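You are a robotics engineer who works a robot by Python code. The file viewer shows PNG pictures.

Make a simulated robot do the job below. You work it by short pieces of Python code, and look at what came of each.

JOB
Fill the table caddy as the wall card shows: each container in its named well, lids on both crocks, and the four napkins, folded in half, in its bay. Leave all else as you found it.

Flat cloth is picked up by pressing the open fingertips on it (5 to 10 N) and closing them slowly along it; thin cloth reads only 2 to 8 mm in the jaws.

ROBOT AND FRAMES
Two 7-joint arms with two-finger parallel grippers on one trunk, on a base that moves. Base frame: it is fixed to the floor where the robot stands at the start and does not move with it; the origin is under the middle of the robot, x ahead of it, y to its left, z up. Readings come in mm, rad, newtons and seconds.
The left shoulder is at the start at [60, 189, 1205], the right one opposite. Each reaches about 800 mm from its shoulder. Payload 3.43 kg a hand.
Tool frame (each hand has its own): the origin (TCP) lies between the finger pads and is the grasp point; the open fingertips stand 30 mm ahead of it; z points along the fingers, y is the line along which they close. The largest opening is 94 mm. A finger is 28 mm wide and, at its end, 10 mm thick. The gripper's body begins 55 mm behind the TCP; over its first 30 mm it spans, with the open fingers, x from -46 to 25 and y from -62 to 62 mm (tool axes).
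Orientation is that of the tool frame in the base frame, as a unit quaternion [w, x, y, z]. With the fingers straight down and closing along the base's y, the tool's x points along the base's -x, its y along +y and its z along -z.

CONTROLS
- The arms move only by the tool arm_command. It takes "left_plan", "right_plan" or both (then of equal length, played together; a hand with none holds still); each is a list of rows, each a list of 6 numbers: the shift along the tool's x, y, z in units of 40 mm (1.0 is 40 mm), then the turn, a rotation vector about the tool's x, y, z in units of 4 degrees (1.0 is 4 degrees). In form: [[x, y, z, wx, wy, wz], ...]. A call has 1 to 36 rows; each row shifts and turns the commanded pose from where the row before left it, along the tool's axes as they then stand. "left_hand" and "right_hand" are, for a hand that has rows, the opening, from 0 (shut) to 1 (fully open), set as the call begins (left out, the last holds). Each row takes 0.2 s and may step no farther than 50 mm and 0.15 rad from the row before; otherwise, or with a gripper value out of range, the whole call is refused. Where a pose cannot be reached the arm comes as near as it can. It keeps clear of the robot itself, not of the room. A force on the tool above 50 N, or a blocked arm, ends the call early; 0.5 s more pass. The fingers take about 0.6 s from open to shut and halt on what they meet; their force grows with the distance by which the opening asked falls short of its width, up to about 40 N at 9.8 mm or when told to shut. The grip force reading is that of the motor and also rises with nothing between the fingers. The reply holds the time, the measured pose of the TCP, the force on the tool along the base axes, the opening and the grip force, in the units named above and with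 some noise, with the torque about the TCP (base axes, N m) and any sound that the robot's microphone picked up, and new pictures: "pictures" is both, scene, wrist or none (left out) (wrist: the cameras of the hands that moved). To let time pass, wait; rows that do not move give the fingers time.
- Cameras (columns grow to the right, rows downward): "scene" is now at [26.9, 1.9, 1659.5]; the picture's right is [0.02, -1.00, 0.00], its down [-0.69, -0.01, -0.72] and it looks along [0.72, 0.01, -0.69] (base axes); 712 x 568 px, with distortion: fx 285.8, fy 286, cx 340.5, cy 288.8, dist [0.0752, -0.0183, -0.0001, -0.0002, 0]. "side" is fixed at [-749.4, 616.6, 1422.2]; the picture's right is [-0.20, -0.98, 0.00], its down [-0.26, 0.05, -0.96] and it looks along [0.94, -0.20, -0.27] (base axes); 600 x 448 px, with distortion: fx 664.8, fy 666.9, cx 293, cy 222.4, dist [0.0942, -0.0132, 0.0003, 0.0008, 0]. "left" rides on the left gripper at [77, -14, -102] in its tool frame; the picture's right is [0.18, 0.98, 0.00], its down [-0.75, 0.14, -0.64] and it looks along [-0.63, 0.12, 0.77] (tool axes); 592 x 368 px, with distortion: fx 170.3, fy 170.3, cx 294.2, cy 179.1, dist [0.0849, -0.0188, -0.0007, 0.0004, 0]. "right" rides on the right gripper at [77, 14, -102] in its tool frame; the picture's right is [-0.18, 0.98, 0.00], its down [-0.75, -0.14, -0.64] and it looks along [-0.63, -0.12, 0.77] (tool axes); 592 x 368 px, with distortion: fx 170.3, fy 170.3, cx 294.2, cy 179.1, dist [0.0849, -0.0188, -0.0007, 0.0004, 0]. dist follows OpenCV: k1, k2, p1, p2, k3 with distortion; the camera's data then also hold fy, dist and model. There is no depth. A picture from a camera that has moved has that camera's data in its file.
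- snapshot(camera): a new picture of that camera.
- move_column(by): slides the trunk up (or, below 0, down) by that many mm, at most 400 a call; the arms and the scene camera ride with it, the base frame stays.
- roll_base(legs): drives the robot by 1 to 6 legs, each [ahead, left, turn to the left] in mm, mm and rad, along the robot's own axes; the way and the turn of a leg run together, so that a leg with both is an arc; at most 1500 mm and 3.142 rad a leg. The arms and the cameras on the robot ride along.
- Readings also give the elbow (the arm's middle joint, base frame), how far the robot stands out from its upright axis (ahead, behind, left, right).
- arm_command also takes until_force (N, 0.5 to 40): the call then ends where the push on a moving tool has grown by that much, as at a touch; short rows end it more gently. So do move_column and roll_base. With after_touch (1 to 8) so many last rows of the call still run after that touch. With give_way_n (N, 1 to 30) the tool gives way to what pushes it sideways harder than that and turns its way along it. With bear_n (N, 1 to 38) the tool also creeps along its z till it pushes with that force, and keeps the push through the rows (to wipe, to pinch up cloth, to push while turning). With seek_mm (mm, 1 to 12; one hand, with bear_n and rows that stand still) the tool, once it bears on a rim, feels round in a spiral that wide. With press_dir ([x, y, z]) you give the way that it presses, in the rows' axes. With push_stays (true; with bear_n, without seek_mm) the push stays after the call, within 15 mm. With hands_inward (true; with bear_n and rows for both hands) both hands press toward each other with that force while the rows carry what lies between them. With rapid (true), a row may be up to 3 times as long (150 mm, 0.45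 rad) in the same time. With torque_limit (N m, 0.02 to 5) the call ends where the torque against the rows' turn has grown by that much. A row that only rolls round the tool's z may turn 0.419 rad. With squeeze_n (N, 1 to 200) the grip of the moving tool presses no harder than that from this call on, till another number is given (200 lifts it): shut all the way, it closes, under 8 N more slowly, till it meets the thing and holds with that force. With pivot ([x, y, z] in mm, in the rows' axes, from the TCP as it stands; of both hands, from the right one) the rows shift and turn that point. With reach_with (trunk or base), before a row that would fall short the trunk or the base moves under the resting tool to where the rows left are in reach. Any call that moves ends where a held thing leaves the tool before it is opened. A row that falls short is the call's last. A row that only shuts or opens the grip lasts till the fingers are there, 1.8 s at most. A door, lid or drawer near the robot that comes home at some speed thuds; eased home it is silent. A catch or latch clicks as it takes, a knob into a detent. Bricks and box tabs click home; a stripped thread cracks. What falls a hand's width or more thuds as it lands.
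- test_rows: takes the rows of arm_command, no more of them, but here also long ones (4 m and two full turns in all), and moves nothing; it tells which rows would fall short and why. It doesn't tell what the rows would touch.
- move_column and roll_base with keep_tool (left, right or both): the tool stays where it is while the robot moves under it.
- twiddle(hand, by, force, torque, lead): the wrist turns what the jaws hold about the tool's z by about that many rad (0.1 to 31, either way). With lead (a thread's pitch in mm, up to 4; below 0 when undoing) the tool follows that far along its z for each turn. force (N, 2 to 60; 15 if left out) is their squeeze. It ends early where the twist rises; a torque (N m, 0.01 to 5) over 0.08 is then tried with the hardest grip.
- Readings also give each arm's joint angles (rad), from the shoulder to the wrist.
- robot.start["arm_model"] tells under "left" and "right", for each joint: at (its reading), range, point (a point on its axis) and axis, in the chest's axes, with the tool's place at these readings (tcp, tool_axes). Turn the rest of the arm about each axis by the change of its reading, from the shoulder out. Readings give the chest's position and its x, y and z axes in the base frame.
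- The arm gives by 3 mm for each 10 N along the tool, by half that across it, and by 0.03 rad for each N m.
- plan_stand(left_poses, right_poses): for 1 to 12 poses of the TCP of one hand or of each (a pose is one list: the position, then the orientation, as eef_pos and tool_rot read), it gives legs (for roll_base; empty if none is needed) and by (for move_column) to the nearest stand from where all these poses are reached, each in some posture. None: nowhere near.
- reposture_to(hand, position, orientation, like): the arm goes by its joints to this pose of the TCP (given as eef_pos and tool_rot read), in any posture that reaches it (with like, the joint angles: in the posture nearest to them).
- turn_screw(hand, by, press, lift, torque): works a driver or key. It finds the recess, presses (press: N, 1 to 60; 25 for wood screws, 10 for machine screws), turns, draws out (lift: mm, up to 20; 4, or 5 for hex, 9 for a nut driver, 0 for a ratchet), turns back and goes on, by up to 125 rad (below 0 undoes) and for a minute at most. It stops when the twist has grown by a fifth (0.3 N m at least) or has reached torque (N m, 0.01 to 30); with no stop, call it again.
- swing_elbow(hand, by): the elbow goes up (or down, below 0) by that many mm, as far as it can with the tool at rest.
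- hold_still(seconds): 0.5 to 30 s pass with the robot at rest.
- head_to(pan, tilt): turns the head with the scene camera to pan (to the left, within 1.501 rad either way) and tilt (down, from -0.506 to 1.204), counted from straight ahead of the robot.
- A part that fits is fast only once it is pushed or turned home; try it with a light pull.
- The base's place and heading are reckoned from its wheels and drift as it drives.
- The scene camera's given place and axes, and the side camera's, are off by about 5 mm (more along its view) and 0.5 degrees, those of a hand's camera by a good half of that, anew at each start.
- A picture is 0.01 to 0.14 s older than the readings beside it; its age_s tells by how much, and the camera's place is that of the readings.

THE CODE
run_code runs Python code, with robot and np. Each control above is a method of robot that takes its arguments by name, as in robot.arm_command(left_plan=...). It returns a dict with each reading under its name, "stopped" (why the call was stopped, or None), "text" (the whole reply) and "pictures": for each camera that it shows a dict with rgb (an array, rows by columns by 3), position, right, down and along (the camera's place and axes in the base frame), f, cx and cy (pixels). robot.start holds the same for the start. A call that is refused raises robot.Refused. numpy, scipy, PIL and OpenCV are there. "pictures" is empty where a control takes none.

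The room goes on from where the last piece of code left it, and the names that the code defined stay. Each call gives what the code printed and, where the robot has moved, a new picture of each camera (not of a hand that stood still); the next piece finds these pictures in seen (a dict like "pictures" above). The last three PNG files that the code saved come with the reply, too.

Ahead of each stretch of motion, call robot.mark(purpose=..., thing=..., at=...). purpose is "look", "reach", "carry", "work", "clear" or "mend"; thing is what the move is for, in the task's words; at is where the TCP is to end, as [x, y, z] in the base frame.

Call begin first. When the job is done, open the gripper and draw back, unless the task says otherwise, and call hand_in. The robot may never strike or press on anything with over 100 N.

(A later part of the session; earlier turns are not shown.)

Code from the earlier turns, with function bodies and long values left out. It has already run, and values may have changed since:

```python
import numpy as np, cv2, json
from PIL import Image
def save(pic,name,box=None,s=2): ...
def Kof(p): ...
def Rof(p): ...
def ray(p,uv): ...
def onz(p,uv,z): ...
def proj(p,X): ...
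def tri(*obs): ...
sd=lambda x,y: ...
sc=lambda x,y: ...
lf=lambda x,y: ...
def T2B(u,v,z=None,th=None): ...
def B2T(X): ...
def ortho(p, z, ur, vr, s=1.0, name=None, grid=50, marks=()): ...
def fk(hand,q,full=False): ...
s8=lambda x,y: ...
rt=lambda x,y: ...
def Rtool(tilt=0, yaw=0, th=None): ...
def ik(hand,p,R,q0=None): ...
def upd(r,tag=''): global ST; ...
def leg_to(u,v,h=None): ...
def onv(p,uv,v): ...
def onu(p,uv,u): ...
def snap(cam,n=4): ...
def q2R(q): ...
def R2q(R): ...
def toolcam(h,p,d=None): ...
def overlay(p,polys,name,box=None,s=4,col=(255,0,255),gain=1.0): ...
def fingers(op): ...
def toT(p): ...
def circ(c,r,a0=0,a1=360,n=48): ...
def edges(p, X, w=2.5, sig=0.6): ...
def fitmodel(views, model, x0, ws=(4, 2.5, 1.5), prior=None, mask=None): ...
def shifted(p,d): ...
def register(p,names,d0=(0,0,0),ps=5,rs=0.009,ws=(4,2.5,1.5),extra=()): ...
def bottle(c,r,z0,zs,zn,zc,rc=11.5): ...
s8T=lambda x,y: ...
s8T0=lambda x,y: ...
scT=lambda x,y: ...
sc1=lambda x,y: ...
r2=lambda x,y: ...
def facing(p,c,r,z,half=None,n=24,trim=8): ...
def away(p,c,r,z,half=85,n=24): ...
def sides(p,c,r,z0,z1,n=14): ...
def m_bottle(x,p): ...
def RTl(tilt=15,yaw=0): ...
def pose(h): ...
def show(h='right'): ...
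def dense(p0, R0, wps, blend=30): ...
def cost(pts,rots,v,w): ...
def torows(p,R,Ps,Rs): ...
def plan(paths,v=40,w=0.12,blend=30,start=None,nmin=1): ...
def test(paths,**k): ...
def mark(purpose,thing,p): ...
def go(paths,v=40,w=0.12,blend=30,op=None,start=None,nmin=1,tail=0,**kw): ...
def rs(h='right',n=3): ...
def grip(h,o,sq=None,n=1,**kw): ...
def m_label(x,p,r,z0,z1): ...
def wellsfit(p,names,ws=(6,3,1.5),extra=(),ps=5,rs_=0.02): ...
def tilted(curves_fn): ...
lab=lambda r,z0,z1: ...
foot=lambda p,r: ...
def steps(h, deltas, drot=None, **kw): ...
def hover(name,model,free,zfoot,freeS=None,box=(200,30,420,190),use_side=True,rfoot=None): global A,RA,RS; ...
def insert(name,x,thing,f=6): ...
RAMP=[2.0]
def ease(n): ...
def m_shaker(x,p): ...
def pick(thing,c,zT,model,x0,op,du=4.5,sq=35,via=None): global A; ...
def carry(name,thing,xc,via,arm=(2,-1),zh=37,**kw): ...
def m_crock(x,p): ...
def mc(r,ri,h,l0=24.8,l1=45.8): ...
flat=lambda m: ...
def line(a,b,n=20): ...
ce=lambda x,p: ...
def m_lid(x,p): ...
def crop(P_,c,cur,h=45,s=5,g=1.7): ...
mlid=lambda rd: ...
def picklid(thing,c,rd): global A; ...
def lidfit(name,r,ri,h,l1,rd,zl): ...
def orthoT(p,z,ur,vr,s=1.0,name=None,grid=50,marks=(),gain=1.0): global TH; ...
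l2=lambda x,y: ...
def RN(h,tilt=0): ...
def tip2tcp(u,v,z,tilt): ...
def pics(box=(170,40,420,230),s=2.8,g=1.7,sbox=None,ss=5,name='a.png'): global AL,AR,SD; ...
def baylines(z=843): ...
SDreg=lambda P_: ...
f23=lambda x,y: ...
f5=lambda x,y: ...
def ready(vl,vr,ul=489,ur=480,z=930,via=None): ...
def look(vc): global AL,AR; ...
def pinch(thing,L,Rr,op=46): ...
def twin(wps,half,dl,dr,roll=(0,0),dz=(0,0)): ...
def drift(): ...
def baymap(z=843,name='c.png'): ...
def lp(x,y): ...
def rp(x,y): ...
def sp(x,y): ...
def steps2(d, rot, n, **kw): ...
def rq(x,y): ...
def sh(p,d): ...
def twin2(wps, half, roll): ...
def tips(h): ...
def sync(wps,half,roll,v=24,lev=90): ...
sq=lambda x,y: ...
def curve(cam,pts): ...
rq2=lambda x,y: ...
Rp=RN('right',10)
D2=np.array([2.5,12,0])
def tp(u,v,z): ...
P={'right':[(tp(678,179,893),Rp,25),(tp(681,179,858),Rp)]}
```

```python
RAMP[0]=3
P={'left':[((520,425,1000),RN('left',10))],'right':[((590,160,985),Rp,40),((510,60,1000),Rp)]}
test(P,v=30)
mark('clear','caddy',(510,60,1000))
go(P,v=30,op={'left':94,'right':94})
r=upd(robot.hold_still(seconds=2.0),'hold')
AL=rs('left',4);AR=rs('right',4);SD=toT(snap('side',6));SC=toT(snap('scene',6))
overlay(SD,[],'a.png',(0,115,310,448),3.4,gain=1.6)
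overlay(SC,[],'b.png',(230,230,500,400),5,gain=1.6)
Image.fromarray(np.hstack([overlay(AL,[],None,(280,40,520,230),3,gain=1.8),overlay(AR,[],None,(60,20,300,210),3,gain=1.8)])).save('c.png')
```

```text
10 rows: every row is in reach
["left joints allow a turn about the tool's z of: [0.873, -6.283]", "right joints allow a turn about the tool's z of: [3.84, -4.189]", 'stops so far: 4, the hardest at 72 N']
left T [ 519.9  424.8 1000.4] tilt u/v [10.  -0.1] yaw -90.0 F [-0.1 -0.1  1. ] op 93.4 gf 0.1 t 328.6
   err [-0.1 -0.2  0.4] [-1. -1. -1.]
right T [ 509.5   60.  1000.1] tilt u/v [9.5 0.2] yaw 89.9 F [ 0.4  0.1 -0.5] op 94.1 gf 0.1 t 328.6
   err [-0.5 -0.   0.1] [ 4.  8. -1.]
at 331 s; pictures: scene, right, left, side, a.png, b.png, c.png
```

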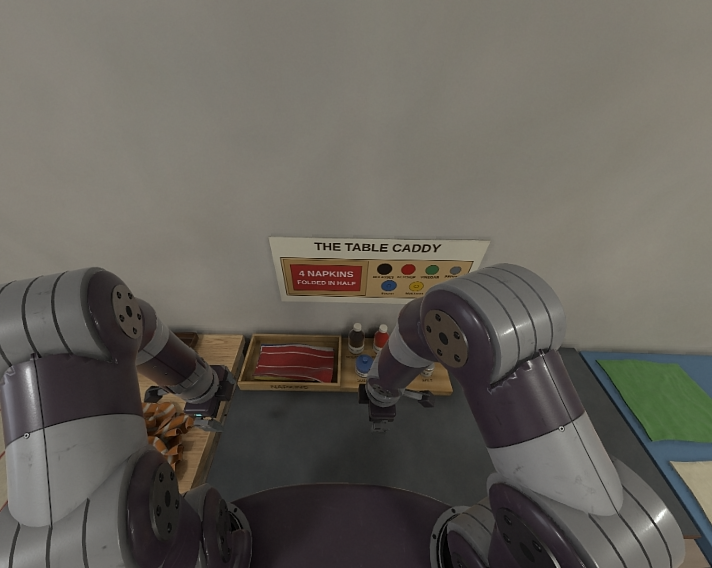

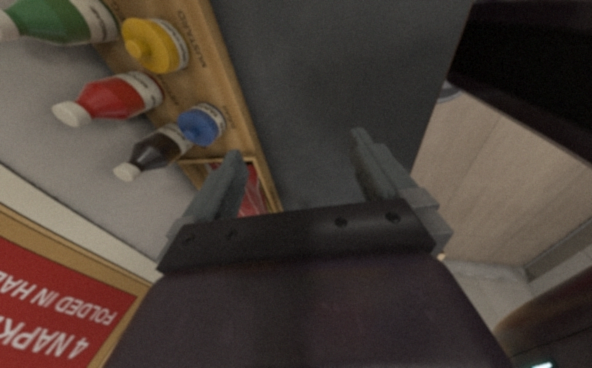

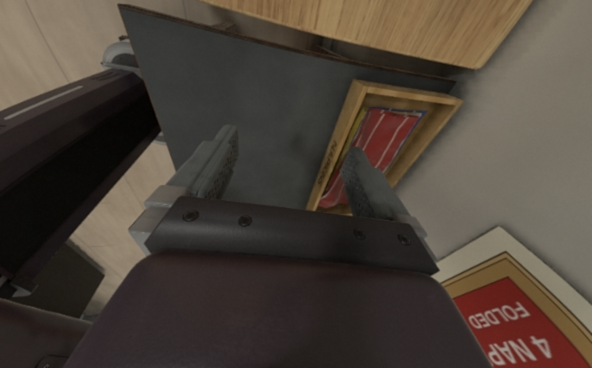

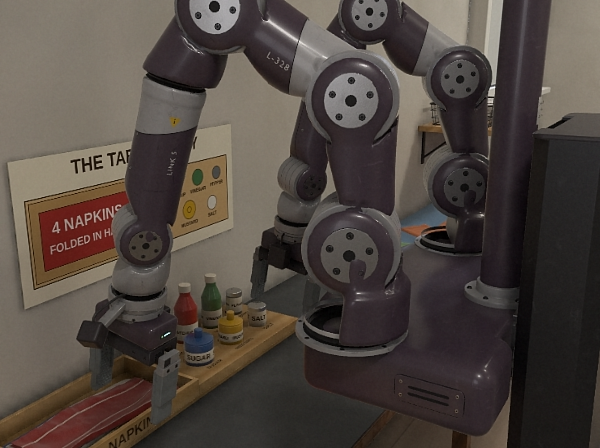

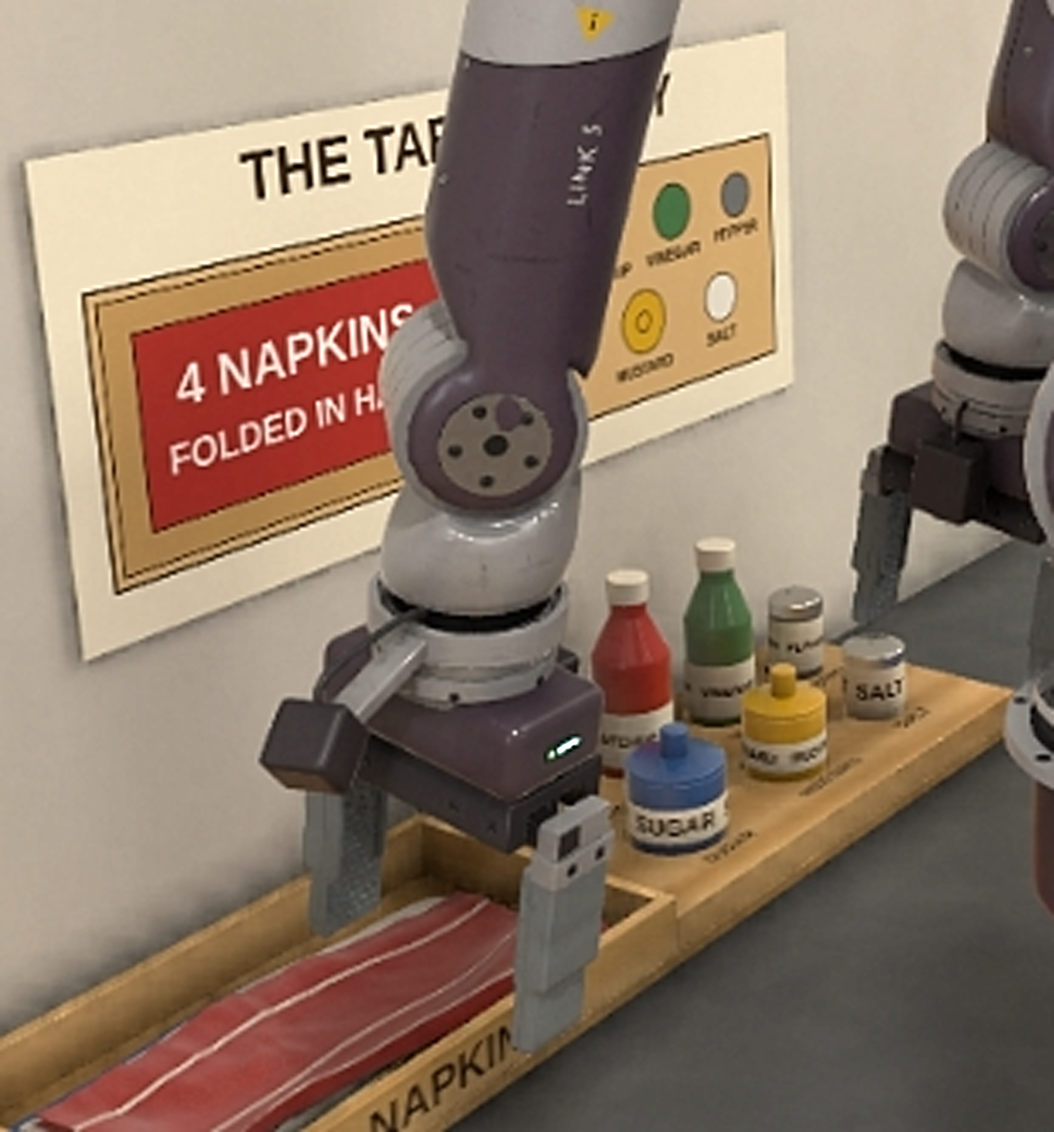

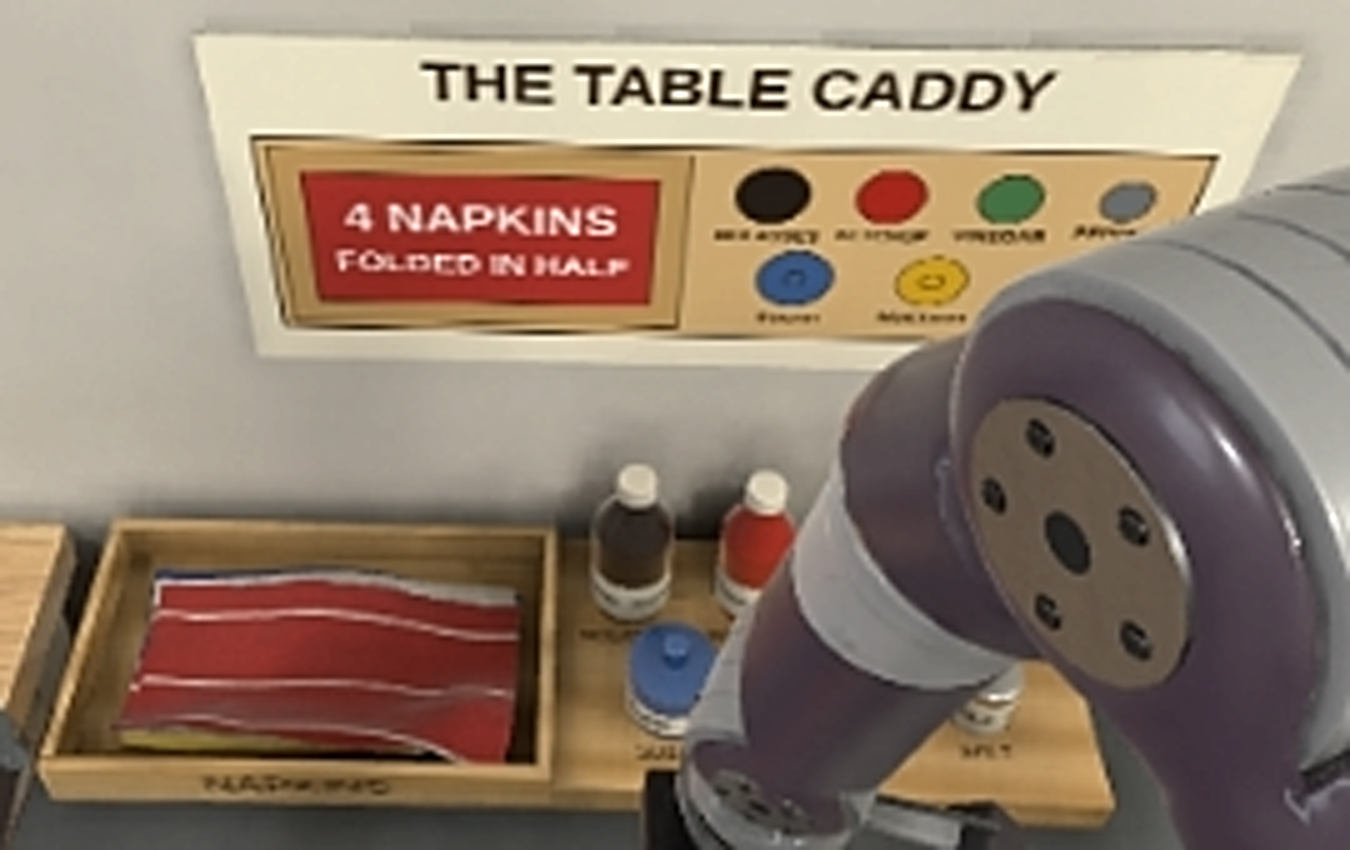

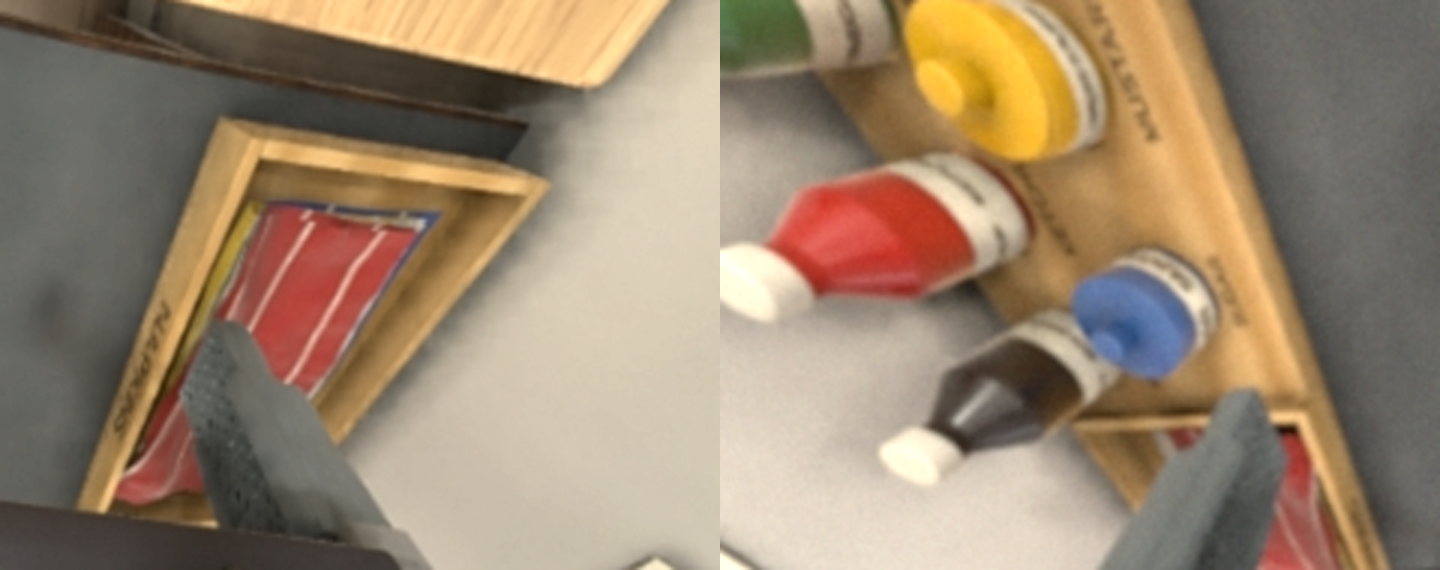

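Request:
hand_in()

```text
Handed in.
```

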